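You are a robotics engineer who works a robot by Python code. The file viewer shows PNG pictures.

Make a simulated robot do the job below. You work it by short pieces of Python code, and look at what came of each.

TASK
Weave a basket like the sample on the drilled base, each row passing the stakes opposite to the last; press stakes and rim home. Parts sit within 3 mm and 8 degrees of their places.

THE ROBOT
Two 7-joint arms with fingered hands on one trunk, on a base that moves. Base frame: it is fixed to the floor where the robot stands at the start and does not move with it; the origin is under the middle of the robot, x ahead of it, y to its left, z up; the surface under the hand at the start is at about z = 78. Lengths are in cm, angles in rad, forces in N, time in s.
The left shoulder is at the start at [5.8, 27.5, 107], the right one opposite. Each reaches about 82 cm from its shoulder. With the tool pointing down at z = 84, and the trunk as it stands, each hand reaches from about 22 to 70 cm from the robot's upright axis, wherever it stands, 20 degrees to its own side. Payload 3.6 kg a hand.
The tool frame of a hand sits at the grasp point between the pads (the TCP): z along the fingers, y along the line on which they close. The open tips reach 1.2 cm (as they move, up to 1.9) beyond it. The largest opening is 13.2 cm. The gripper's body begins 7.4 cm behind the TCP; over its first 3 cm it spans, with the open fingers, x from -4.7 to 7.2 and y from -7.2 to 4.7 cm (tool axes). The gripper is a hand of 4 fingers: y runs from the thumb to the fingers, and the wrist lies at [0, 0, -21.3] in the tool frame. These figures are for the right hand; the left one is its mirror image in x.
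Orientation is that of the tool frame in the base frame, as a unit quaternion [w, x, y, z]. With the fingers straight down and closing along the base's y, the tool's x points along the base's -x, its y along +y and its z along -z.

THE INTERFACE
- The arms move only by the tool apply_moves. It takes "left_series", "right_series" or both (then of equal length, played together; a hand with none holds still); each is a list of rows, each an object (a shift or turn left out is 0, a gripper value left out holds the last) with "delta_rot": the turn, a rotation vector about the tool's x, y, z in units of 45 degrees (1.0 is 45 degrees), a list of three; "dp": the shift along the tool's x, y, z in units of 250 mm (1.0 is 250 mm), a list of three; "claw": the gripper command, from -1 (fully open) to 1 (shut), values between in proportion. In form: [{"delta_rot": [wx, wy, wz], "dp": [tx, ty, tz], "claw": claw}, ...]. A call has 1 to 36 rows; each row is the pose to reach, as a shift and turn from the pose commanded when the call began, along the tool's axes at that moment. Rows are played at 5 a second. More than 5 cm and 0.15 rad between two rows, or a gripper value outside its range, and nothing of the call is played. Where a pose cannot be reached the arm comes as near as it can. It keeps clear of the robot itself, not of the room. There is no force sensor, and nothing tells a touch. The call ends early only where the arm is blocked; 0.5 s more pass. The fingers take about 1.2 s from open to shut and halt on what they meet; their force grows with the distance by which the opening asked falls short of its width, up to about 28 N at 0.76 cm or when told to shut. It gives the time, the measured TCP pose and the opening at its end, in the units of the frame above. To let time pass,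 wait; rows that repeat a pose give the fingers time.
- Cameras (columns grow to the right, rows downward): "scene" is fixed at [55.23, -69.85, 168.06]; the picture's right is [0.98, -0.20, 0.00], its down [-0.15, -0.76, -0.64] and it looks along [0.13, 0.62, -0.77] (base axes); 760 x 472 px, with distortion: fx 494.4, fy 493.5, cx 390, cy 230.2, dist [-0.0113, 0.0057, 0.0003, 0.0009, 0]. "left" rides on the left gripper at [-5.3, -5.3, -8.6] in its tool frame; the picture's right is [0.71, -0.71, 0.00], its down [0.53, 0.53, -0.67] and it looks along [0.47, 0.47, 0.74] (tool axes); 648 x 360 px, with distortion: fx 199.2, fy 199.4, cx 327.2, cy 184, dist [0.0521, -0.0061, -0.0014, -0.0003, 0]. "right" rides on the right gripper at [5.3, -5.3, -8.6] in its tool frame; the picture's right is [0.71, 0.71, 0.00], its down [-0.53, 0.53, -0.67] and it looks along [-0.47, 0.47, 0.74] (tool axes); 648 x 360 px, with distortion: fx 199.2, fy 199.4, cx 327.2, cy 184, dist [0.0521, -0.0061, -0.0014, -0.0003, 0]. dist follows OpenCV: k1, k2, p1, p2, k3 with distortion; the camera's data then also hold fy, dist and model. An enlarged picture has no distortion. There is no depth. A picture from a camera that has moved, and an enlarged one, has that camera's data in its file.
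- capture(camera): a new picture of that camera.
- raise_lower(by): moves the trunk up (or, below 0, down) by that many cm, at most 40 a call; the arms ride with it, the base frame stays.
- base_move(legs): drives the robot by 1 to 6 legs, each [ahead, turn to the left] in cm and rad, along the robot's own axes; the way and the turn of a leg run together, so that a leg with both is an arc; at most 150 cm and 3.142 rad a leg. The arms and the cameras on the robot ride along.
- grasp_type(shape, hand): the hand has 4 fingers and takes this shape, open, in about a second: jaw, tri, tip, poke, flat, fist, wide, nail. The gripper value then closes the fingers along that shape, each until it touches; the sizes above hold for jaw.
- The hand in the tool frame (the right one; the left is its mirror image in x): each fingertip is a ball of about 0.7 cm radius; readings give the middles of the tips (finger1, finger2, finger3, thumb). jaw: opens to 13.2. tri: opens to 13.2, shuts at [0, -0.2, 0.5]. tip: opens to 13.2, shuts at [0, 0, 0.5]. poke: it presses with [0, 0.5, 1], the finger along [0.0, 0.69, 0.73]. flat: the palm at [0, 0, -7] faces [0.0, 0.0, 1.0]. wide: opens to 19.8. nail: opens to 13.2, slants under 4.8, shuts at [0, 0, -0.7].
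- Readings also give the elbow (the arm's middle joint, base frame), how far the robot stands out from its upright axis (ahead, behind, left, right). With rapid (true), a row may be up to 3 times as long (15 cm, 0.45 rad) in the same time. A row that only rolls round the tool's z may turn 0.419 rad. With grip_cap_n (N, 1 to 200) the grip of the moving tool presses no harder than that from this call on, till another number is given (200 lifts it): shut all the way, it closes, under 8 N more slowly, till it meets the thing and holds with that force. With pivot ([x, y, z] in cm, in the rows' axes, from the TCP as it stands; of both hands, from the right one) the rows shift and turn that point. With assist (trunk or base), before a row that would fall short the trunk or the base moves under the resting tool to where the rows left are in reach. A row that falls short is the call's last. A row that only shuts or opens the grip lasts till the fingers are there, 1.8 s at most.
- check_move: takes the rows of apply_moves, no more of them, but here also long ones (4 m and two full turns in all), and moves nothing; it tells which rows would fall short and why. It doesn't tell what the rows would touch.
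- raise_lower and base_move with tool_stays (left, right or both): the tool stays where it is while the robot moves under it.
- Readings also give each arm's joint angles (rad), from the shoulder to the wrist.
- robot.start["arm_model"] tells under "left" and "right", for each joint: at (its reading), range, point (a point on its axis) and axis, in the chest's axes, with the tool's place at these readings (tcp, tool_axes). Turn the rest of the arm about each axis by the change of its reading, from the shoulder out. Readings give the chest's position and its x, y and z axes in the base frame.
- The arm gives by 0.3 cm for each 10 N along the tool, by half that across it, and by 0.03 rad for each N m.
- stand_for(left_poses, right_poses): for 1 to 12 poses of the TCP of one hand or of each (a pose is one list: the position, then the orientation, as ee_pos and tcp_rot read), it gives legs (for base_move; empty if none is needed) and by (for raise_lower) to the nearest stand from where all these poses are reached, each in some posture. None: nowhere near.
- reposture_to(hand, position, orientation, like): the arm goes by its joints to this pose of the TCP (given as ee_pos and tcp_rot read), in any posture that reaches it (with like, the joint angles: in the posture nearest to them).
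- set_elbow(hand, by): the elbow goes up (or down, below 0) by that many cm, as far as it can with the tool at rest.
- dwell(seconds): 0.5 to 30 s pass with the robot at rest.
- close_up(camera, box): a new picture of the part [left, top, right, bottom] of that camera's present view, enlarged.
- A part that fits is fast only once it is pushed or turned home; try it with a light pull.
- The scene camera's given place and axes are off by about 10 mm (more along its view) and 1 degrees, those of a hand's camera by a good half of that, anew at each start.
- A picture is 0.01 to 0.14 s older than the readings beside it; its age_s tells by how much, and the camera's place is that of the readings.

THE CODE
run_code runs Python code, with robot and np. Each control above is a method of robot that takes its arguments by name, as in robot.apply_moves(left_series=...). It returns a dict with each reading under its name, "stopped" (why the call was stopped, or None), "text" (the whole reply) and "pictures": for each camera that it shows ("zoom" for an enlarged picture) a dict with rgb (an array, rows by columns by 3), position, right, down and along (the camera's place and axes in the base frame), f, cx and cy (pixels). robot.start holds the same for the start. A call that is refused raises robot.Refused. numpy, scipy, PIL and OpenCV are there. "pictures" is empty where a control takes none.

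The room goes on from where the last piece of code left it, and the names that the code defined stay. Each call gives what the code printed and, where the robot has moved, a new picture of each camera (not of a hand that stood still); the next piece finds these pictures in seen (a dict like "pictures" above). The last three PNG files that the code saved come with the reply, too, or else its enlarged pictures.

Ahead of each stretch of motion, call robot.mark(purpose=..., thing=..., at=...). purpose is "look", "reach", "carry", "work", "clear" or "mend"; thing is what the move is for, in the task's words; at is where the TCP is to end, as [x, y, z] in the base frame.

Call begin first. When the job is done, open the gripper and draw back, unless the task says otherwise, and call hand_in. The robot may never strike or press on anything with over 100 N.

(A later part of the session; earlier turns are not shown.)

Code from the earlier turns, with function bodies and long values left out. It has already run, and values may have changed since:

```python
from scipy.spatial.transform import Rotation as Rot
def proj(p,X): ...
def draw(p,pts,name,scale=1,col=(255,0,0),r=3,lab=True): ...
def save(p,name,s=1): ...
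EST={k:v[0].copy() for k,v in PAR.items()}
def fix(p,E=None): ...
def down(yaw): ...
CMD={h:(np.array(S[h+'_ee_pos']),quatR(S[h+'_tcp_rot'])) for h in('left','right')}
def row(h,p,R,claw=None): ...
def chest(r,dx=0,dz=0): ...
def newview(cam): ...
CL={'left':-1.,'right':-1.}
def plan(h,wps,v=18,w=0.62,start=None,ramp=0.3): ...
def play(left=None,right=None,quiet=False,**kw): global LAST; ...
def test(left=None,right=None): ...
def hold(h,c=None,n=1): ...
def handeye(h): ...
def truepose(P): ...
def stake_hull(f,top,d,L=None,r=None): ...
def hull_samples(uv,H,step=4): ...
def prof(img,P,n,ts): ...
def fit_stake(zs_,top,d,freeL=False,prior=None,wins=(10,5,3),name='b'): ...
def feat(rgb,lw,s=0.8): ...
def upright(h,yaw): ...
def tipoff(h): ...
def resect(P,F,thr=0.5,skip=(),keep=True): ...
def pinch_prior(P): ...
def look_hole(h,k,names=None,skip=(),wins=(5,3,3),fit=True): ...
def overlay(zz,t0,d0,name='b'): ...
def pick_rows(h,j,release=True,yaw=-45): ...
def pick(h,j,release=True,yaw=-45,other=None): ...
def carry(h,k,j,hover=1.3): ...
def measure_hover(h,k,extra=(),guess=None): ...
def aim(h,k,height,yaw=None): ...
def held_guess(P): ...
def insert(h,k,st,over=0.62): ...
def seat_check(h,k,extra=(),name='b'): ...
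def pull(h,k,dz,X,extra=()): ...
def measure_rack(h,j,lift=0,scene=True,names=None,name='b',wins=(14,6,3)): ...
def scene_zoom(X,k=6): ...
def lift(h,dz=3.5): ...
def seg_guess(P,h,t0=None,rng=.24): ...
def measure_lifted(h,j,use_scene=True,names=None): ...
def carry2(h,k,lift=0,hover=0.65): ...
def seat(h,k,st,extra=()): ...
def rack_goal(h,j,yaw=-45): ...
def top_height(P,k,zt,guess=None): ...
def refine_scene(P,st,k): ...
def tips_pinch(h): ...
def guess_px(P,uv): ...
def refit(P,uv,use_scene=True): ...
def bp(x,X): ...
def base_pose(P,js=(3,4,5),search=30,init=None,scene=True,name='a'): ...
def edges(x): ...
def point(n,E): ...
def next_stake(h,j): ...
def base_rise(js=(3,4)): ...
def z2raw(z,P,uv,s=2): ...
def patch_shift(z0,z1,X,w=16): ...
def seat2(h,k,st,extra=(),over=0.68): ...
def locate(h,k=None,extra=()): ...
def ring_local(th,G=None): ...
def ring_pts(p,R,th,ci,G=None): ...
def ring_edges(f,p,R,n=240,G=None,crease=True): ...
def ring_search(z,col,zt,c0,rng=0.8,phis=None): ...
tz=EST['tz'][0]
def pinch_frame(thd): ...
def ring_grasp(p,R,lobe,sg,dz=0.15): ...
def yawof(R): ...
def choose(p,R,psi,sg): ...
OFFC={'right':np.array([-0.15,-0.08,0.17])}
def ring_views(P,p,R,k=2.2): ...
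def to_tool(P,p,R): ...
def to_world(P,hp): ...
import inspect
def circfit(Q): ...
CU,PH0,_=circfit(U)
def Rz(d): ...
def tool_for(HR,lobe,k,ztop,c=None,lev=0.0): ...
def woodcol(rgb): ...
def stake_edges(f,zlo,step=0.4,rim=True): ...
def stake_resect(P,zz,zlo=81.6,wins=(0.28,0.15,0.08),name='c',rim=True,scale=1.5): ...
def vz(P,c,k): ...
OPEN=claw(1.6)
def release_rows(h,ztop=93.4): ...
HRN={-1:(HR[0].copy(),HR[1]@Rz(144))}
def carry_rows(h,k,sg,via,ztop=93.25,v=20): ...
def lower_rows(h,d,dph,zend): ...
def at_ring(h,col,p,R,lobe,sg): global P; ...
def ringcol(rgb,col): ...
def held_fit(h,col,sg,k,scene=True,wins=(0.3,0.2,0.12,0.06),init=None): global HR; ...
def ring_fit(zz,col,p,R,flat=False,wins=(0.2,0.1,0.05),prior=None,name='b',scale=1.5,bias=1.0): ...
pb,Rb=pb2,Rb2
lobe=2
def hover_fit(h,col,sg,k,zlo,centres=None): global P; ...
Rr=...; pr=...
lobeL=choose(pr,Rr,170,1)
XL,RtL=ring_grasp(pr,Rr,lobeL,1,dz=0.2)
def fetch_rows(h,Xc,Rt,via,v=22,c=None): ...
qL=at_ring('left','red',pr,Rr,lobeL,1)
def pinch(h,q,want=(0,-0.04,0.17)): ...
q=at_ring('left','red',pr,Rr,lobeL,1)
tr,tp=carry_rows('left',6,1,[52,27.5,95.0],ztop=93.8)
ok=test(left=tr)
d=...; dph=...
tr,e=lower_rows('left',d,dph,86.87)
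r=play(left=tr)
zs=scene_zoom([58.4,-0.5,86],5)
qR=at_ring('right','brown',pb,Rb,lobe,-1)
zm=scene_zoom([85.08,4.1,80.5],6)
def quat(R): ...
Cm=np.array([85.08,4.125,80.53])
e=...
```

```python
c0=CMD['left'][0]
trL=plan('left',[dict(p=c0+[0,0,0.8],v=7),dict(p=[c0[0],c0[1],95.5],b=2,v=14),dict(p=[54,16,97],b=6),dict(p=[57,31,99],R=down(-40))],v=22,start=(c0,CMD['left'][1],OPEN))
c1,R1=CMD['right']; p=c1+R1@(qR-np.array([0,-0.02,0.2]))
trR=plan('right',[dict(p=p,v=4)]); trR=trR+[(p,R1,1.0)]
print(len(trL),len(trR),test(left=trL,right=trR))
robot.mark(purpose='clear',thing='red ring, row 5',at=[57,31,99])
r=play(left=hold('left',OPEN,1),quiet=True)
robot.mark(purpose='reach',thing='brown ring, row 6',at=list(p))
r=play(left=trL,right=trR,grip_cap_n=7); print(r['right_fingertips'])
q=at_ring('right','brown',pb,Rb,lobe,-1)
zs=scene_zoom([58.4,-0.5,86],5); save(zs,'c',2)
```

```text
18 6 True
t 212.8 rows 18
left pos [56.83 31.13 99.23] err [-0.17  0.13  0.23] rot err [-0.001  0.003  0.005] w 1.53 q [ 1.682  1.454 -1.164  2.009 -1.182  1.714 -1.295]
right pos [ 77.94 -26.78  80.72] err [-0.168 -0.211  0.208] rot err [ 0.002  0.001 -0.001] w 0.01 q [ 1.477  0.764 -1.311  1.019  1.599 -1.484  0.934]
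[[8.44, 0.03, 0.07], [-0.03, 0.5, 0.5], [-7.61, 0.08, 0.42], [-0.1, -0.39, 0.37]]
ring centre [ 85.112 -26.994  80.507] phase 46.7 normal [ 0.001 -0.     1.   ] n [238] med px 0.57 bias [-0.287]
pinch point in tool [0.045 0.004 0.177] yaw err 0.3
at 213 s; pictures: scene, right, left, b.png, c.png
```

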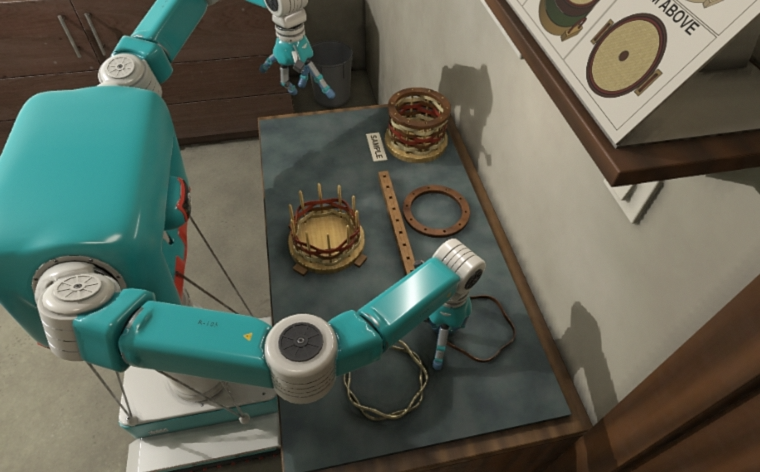

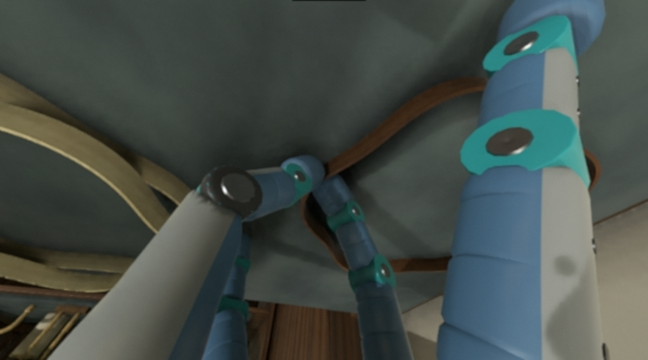

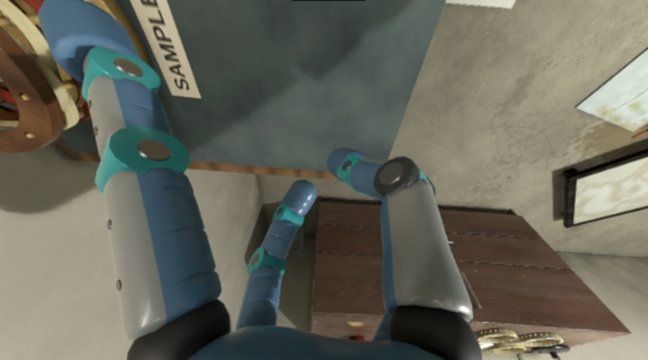

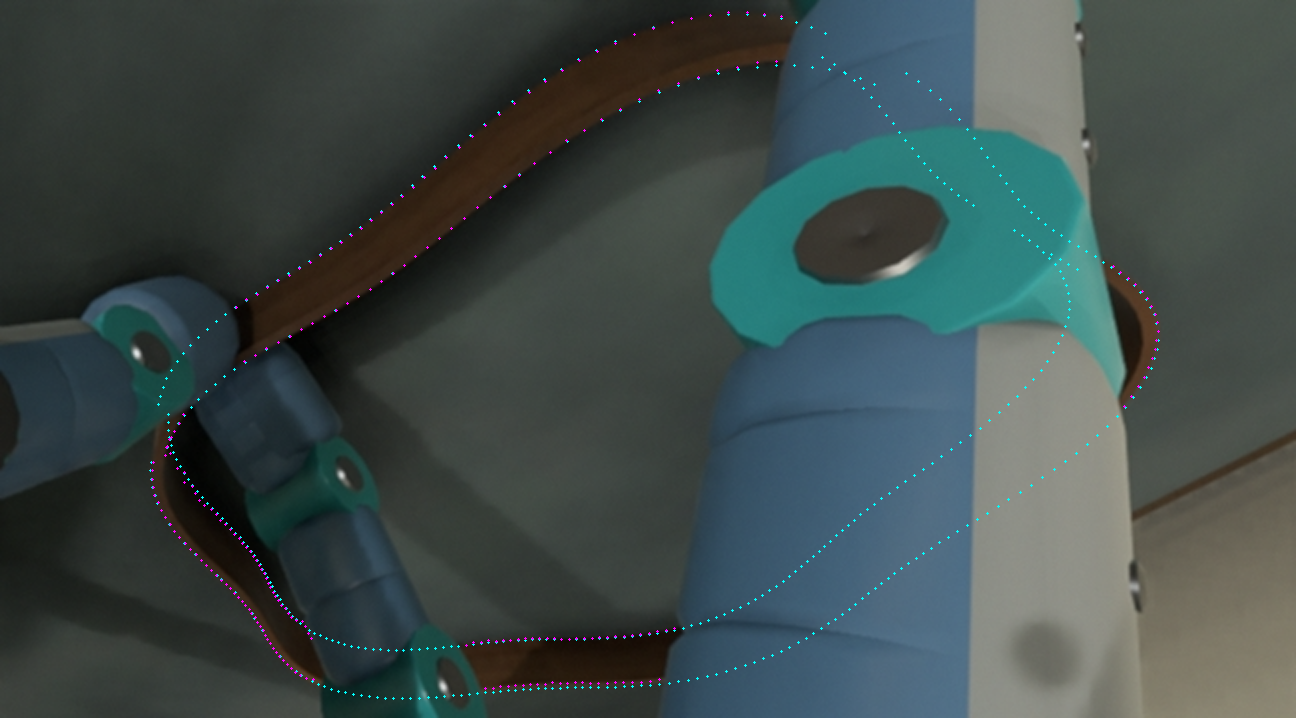

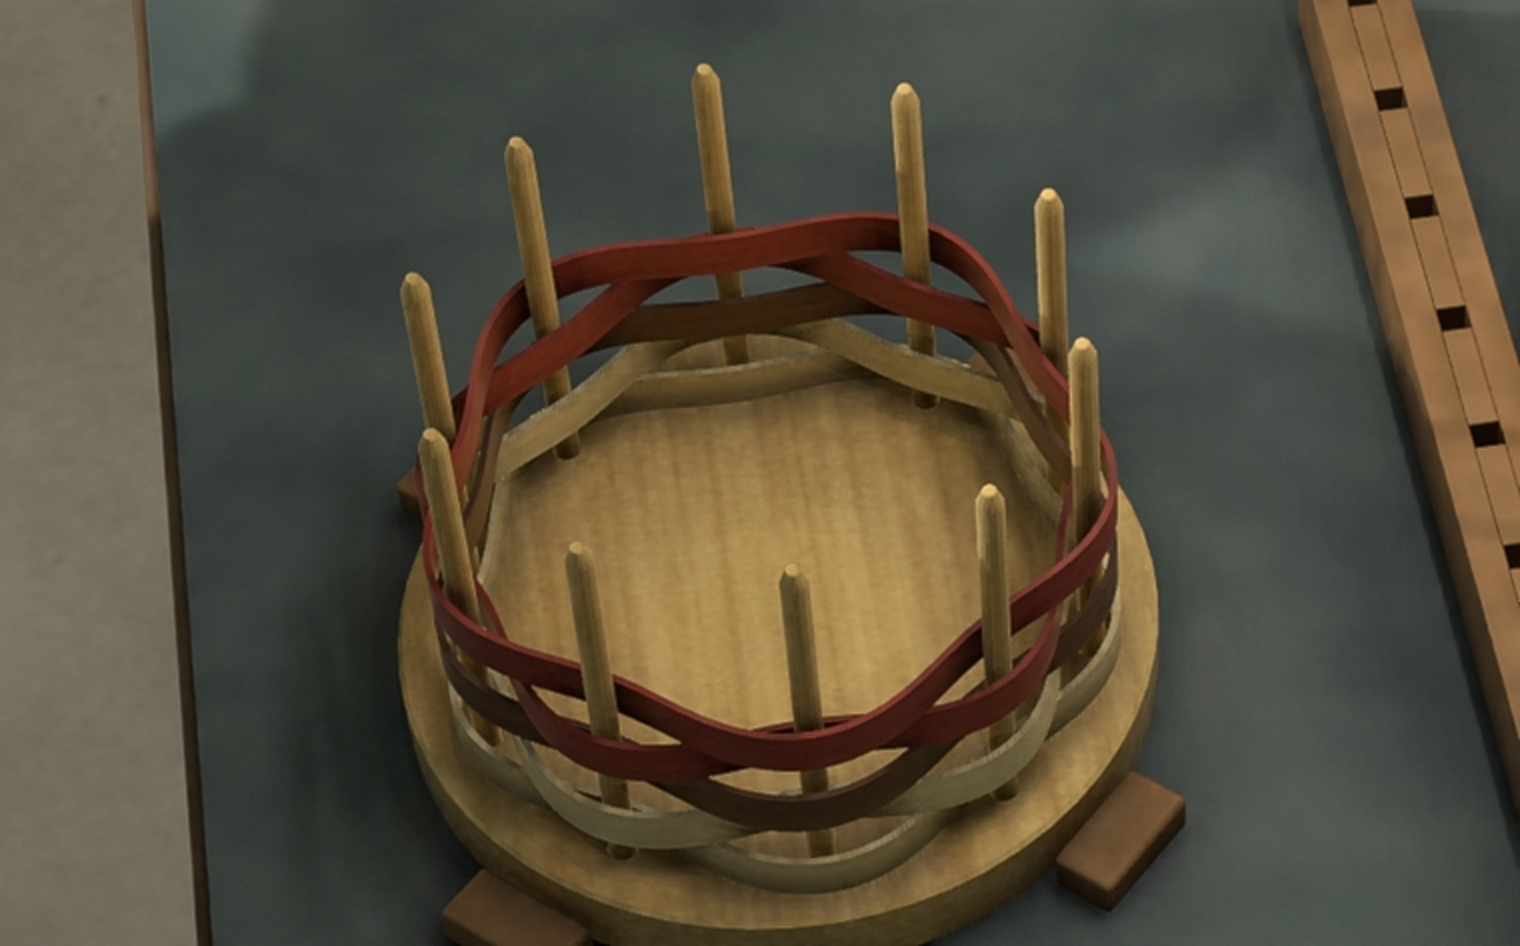

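```python
tr,tp=carry_rows('right',9,-1,[71.5,-21.5,95.0],ztop=93.8); ok=test(right=tr); print(ok)
cl=[(np.linalg.norm((a[0]+a[1]@HRN[-1][0])[:2]-CU),(a[0]+a[1]@HRN[-1][0])[2]-1.1) for a in tr]; print(np.round(cl,1).tolist())
if ok:
    robot.mark(purpose='carry',thing='brown ring, row 6',at=list(tp))
    r=play(right=tr); print(r['right_fingertips'])
    pp,RR,d,dph=hover_fit('right','brown',-1,9,87.1)
```

```text
True
[[37.7, 79.4], [37.7, 80.5], [37.5, 82.7], [35.5, 85.8], [33.2, 88.7], [30.5, 91.4], [27.4, 92.8], [24.3, 93.4], [20.8, 93.4], [17.2, 93.4], [13.7, 93.3], [10.0, 93.3], [6.4, 93.2], [4.4, 93.0], [2.5, 92.8], [0.8, 92.6], [0.2, 92.5]]
t 216.5 rows 17
right pos [52.92 -5.15 94.24] err [-0.242 -0.071  0.217] rot err [0.002 0.006 0.001] w 0.01 q [ 1.768  0.672 -1.166  1.937  1.827 -1.642  1.269]
[[8.44, 0.03, 0.07], [-0.03, 0.5, 0.5], [-7.61, 0.08, 0.42], [-0.1, -0.39, 0.37]]
stakes: n 149 med px 0.53 V [-0.076  0.077  0.093 -0.002 -0.003  0.005] true-cmd [-0.226 -0.007  0.209] rot [ 0.001  0.004 -0.003]
ring centre [58.36  -0.388 93.853] phase 18.4 normal [0.027 0.031 0.999] n [196, 209] med px 0.29 bias [-0.733 -0.504]
in hand [2.302 6.799 0.362] before [2.111 6.781 0.374] turn [-0.007 -0.004 -0.007] pinch pt [ 0.131 -0.009  0.085]
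off centre [-0.107  0.16 ] phase err 0.25
stakes in tool [[2.59, -0.16, 2.93], [-1.61, 0.89, 2.92], [6.6, 1.47, 2.93]]
at 217 s; pictures: scene, right, c.png, b.png
```

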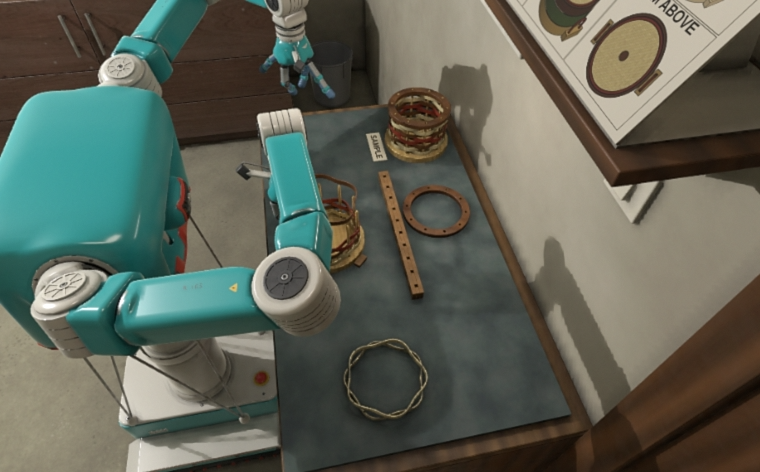

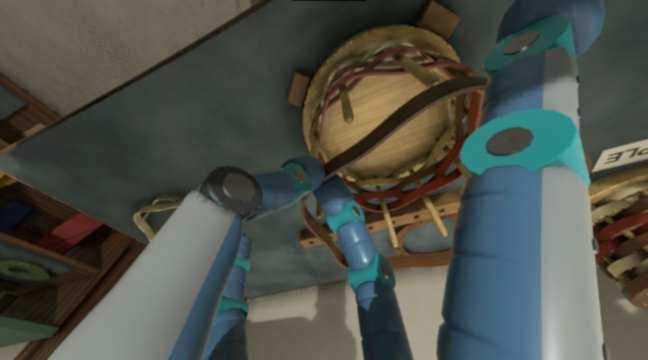

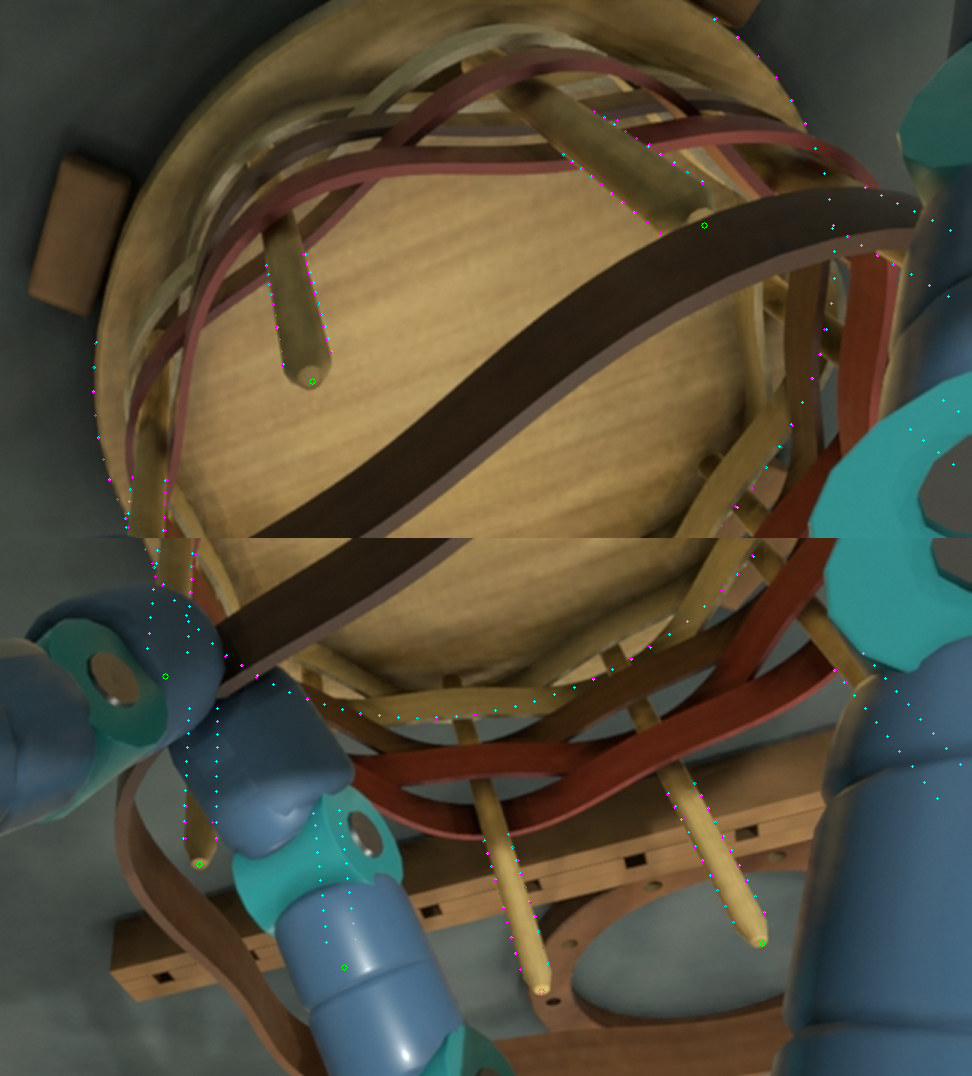

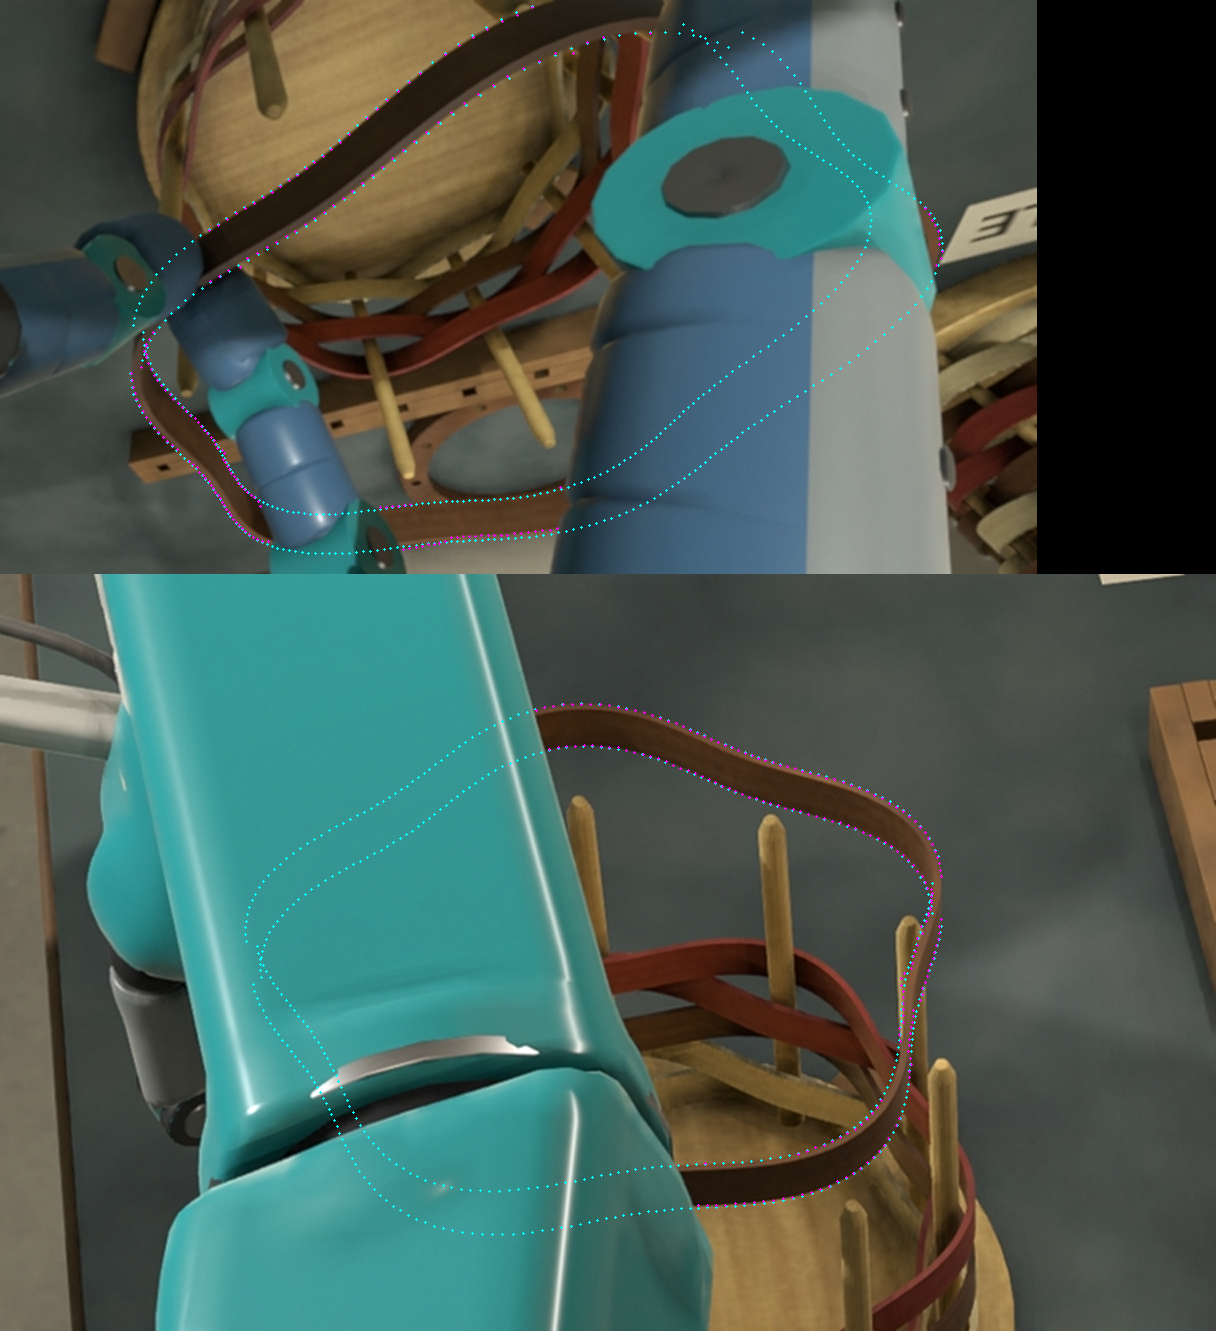

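```python
tr,e=lower_rows('right',d,dph,87.85)
robot.mark(purpose='carry',thing='brown ring, row 6',at=list(e))
r=play(right=tr); print(r['right_fingertips'])
P=newview('right'); save(P,'a',2)
zc=scene_zoom([65,-34.3,81],5)
p2,R2=ring_search(zc,'cream',tz+2.2,(65,-34.3),rng=0.6)
p2,R2,G=ring_fit([zc],'cream',p2,R2,flat=True,wins=(0.1,0.06),prior=lambda p,R:np.array([(p[2]-tz-2.2)/0.01]),name='b',scale=2)
```

```text
t 218.5 rows 8
right pos [53.04 -5.15 87.91] err [-0.229  0.089  0.06 ] rot err [-0.002  0.001 -0.001] w 0.01 q [ 1.663  0.649 -1.251  1.988  1.684 -1.564  1.292]
[[8.44, 0.03, 0.07], [0.0, 0.61, 0.49], [-7.61, 0.08, 0.42], [0.07, -0.32, 0.51]]
search [  4.815  65.    -34.3    60.   ] runner-up (other phase) [  3.324  64.9   -34.7    24.   ]
ring centre [ 64.994 -34.353  81.554] phase 59.8 normal [-0. -0.  1.] n [469] med px 0.20 bias [-0.452]
at 219 s; pictures: scene, right, a.png, b.png
```

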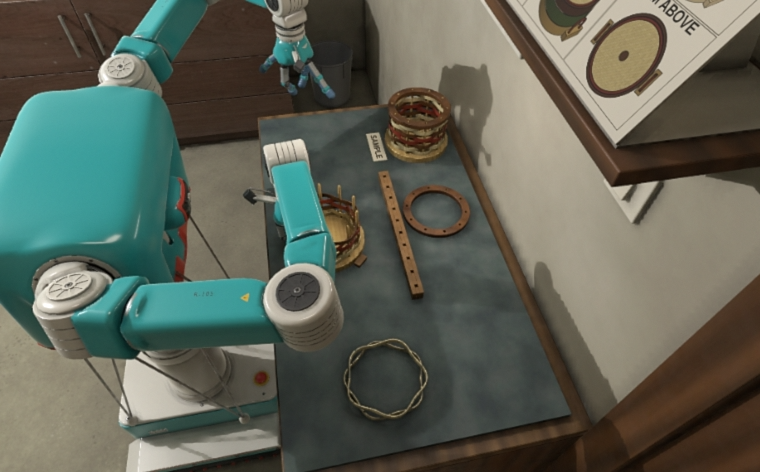

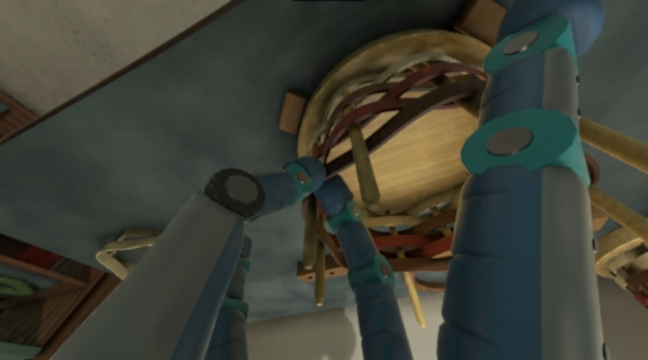

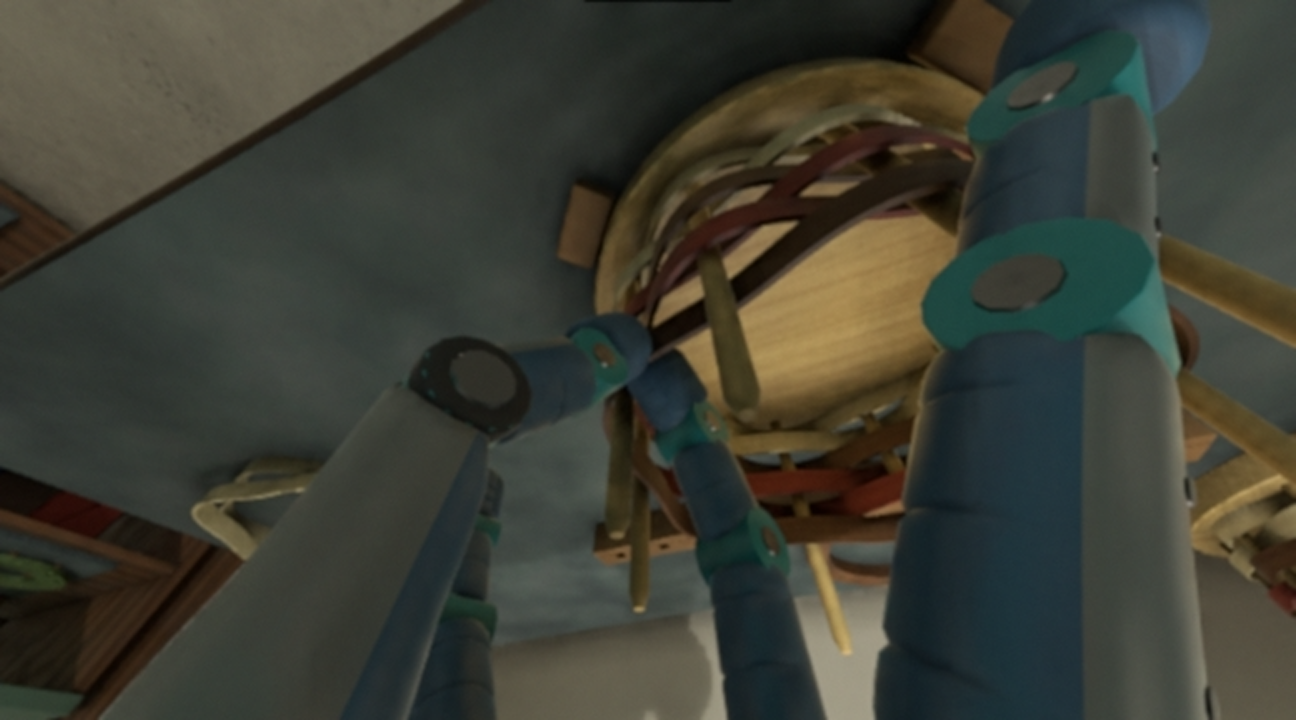

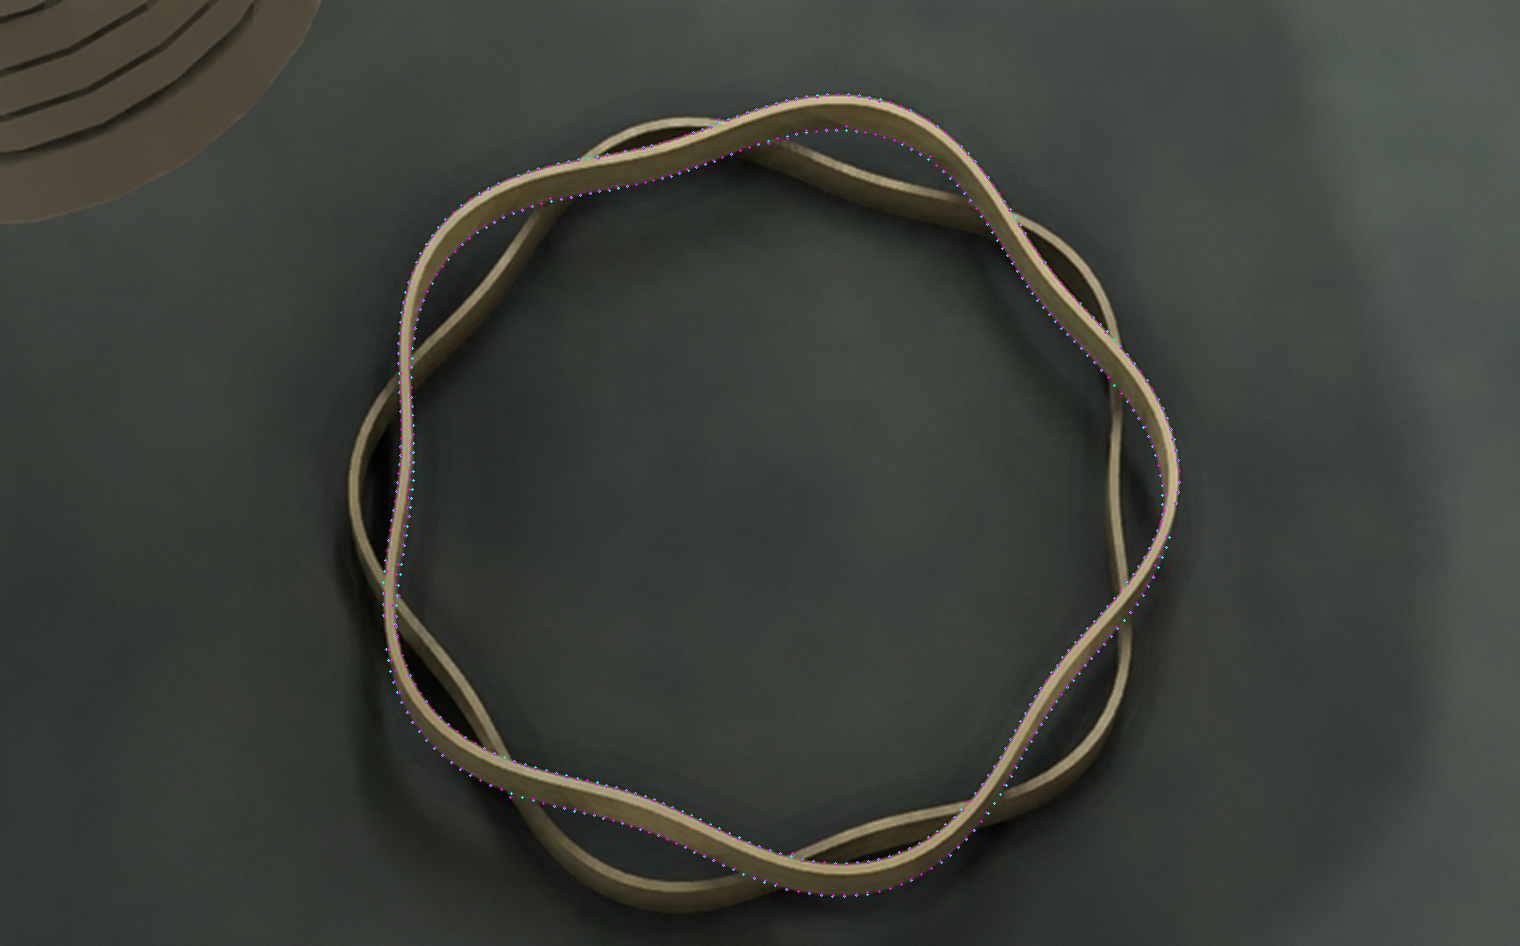

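```python
lobe=choose(p2,R2,185,-1); X,Rt=ring_grasp(p2,R2,lobe,-1,dz=0.17); Rt=down(yawof(Rt)); Xc=X-np.array([-0.12,-0.08,0.13]); print(lobe,X,yawof(Rt))
trR=fetch_rows('right',Xc,Rt,[54.5,-17,94.5]); print(test(right=trR))
robot.mark(purpose='clear',thing='brown ring, row 6',at=list(CMD['right'][0]))
r=play(right=hold('right',OPEN,1),quiet=True)
robot.mark(purpose='reach',thing='cream ring, row 7',at=list(X))
r=play(right=trR); print(r['right_fingertips'])
qR=at_ring('right','cream',p2,R2,lobe,-1)
zs=scene_zoom([58.4,-0.5,86],5); save(zs,'c',2)
```

```text
2 [ 57.938 -35.511  81.724] -99.11833118884415
True
t 223.1 rows 14
right pos [ 57.95 -35.6   83.07] err [-0.108 -0.169  0.076] rot err [0.    0.    0.001] w 1.57 q [ 1.272  1.477 -1.213  2.058  1.639 -1.414  1.026]
[[9.09, -0.01, -0.59], [0.06, 1.48, 0.55], [-9.67, -0.01, -0.97], [0.07, -1.45, 0.43]]
ring centre [ 65.094 -34.343  81.589] phase 59.7 normal [-0. -0.  1.] n [287] med px 0.18 bias [-0.321]
pinch point in tool [0.019 0.011 1.555] yaw err 0.1
at 223 s; pictures: scene, right, b.png, c.png
```

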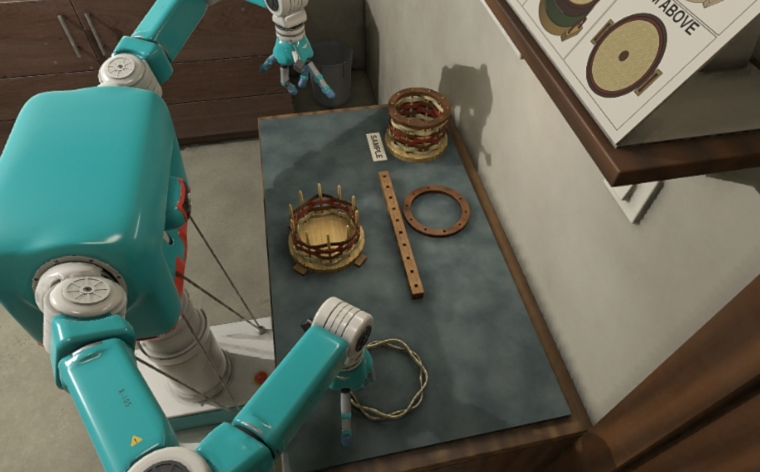

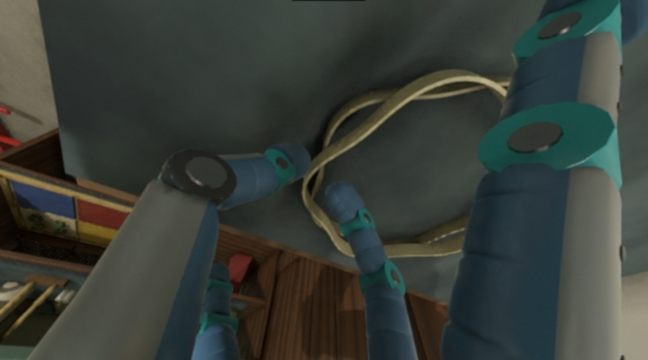

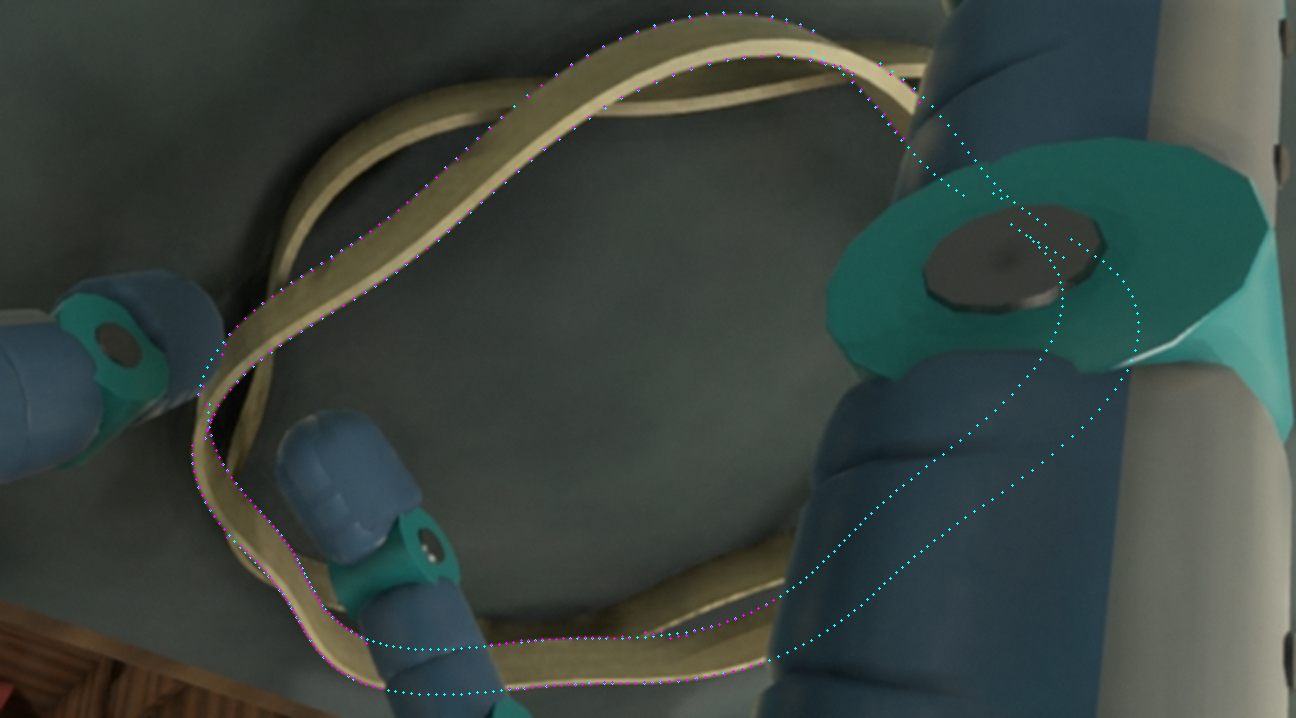

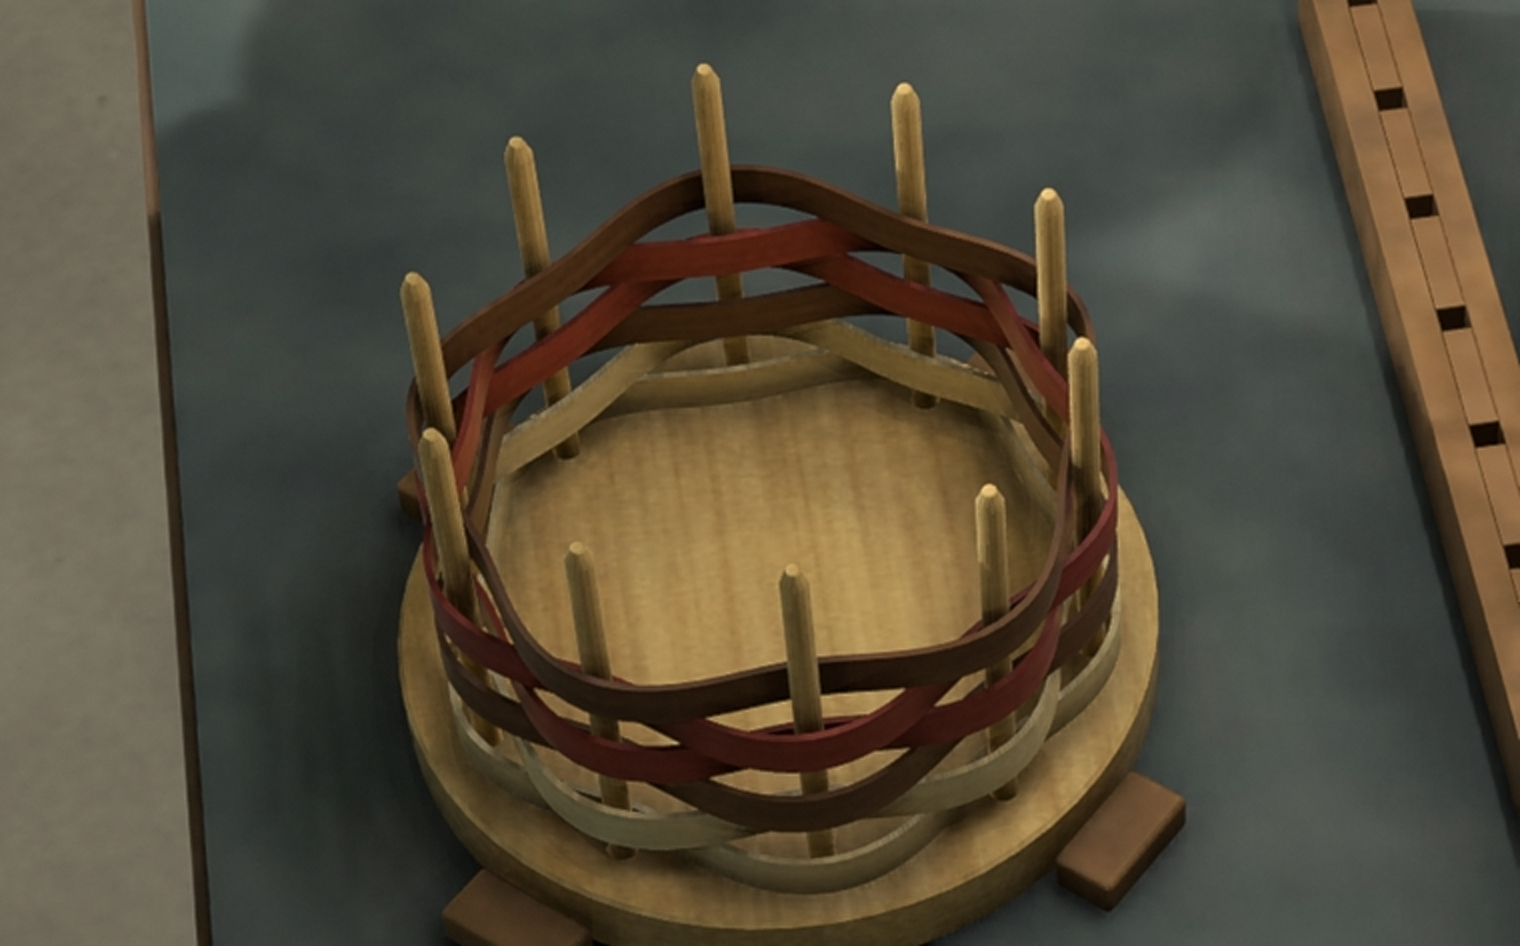

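```python
PW=P  # keep this view of the furniture on the right
robot.mark(purpose='reach',thing='cream ring, row 7',at=list(X))
r=pinch('right',qR,want=(0,-0.02,0.17)); print(r['right_fingertips'])
q=at_ring('right','cream',p2,R2,lobe,-1)
OFFC['right']=np.array([-0.18,-0.02,0.17]); HRN[-1]=(np.array([2.16,6.79,0.37]),HRN[-1][1])
tr,tp=carry_rows('right',8,-1,[56.8,-28.5,95.0],ztop=93.8); ok=test(right=tr); print(ok,tp,yawof(tr[-1][1]))
if ok and abs(q[0])<0.3 and q[2]<0.42:
    robot.mark(purpose='carry',thing='cream ring, row 7',at=list(tp))
    r=play(right=tr); print(r['right_fingertips'])
    pp,RR,d,dph=hover_fit('right','cream',-1,8,88.2)
```

```text
t 225.3 rows 5
right pos [ 58.02 -35.59  81.75] err [-0.072 -0.173  0.141] rot err [0.    0.    0.001] w 0.02 q [ 1.248  1.464 -1.225  2.056  1.609 -1.389  1.031]
[[9.09, -0.01, -0.59], [0.03, 0.51, 0.49], [-9.52, 0.02, -0.89], [0.01, -0.58, 0.46]]
ring centre [ 64.92  -34.364  81.52 ] phase 59.3 normal [ 0.001 -0.     1.   ] n [235] med px 0.28 bias [-0.197]
pinch point in tool [-0.053 -0.057  0.199] yaw err 0.6
True [51.369 -1.058 94.169] -103.65124246079738
t 228.8 rows 15
right pos [51.2  -1.18 94.17] err [-0.349 -0.142  0.171] rot err [0.003 0.002 0.004] w 0.02 q [ 1.834  0.562 -1.208  1.888  1.836 -1.597  1.963]
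[[7.82, 0.04, 0.25], [0.03, 0.51, 0.49], [-7.53, 0.02, 0.4], [0.01, -0.58, 0.46]]
stakes: n 106 med px 0.49 V [-0.017 -0.049 -0.004 -0.002 -0.004  0.005] true-cmd [-0.2   -0.026  0.097] rot [ 0.001  0.002 -0.005]
ring centre [58.416 -0.693 93.713] phase 54.0 normal [0.038 0.004 0.999] n [226, 254] med px 0.35 bias [-0.324 -0.331]
in hand [2.061 6.771 0.372] before [2.16 6.79 0.37] turn [-0.007  0.003 -0.002] pinch pt [-0.073 -0.048  0.112]
off centre [-0.057 -0.131] phase err -0.17
stakes in tool [[2.67, -0.2, 2.79], [-1.52, 0.85, 2.79], [6.69, 1.41, 2.79]]
at 229 s; pictures: scene, right, c.png, b.png
```

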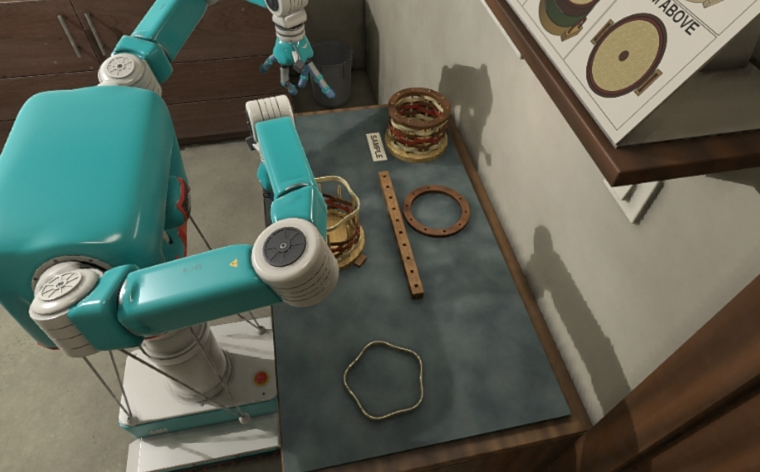

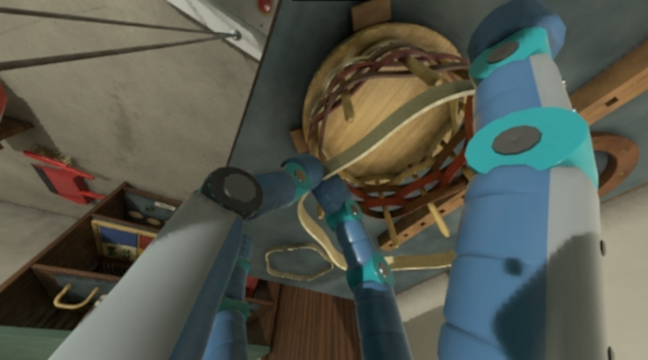

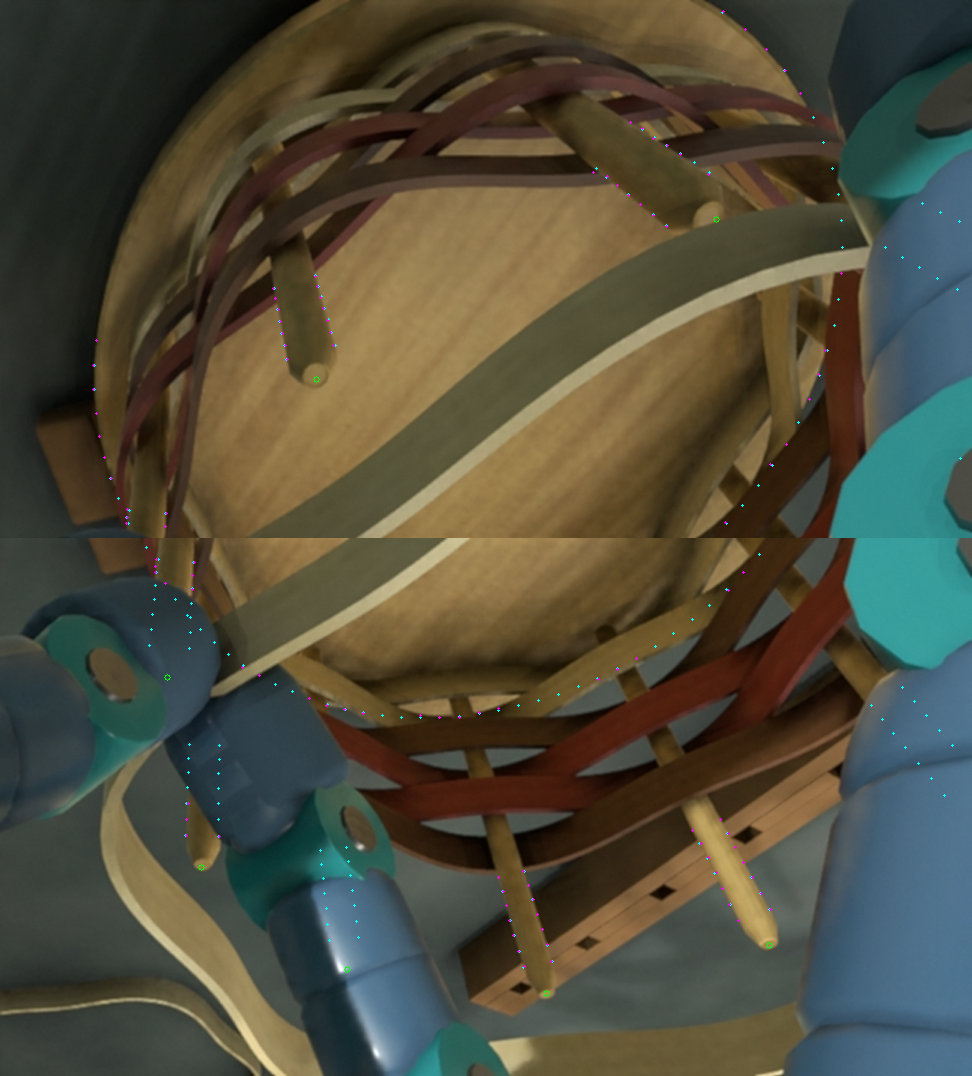

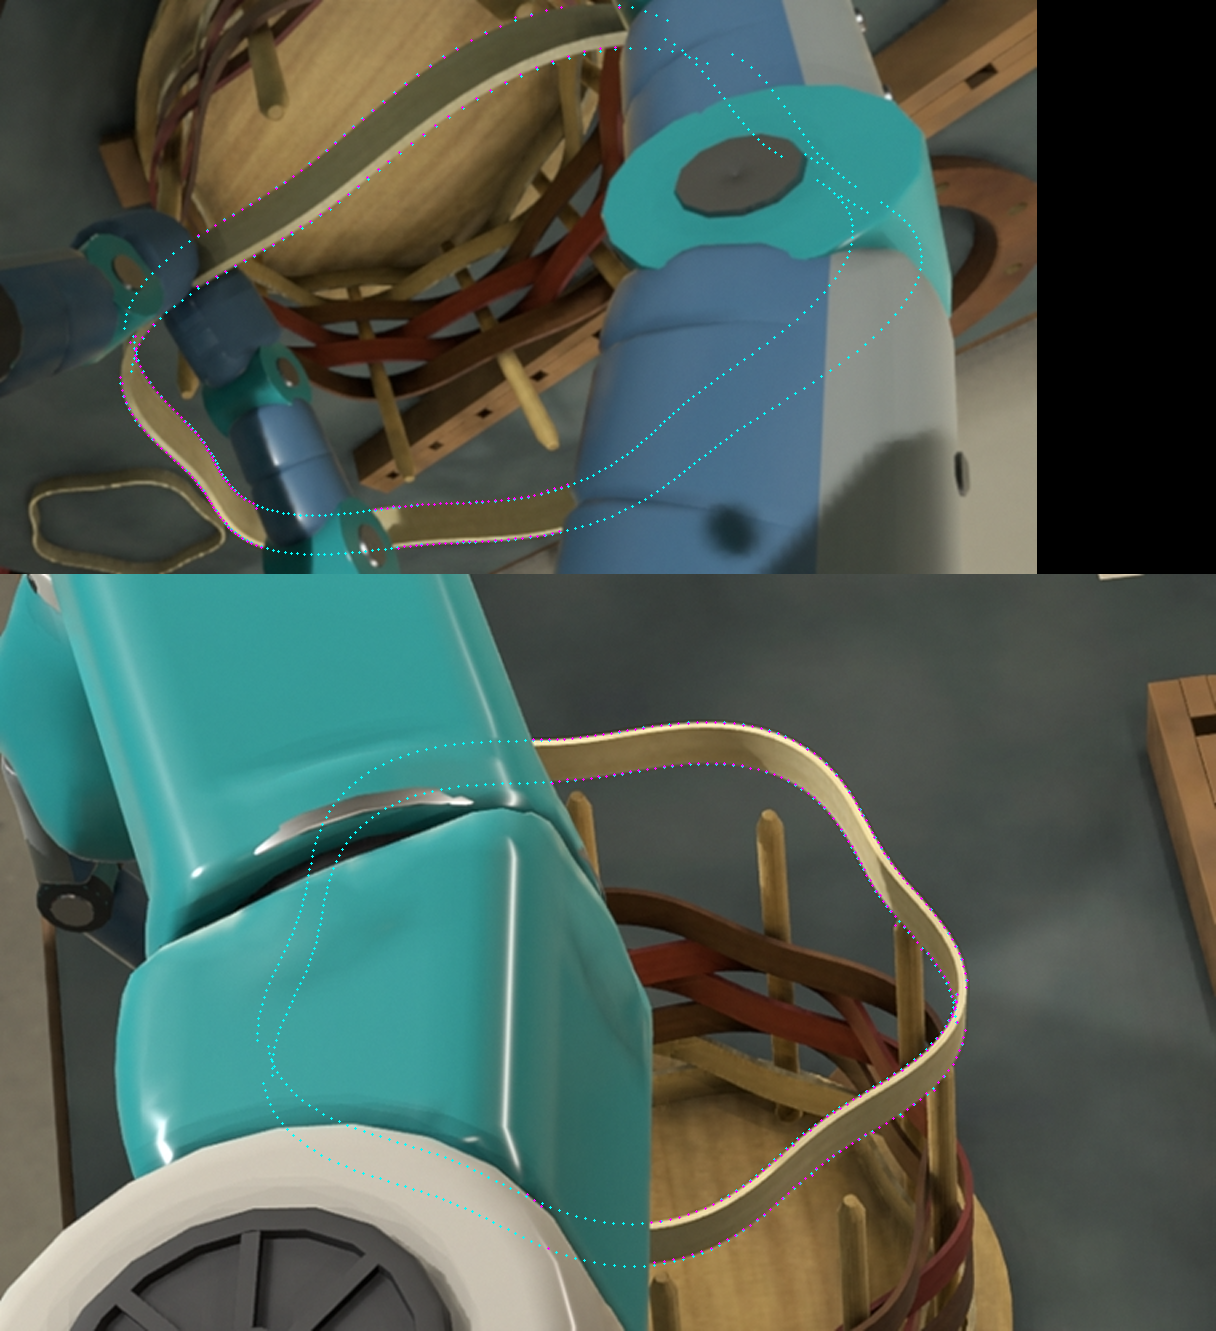

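```python
tr,e=lower_rows('right',d*0.85,dph,89.0)
robot.mark(purpose='carry',thing='cream ring, row 7',at=list(e))
r=play(right=tr); print(r['right_fingertips'])
P=newview('right'); save(P,'a',2)
zc=scene_zoom([65,-34.3,80],5)
p2,R2=ring_search(zc,'cream',tz+1.1,(65,-34.3),rng=0.6)
p2,R2,G=ring_fit([zc],'cream',p2,R2,flat=True,wins=(0.1,0.06),prior=lambda p,R:np.array([(p[2]-tz-1.1)/0.01]),name='b',scale=2)
```

```text
t 230.6 rows 7
right pos [51.49 -0.99 89.1 ] err [-0.108 -0.063  0.1  ] rot err [0.005 0.004 0.004] w 0.02 q [ 1.756  0.536 -1.278  1.922  1.731 -1.532  1.983]
[[7.82, 0.04, 0.25], [0.03, 0.51, 0.49], [-7.53, 0.02, 0.4], [0.01, -0.58, 0.46]]
search [  4.841  65.    -34.3    24.   ] runner-up (other phase) [  1.802  65.1   -34.2    12.   ]
ring centre [ 65.014 -34.335  80.459] phase 23.8 normal [ 0. -0.  1.] n [480] med px 0.16 bias [-0.599]
at 231 s; pictures: scene, right, a.png, b.png
```

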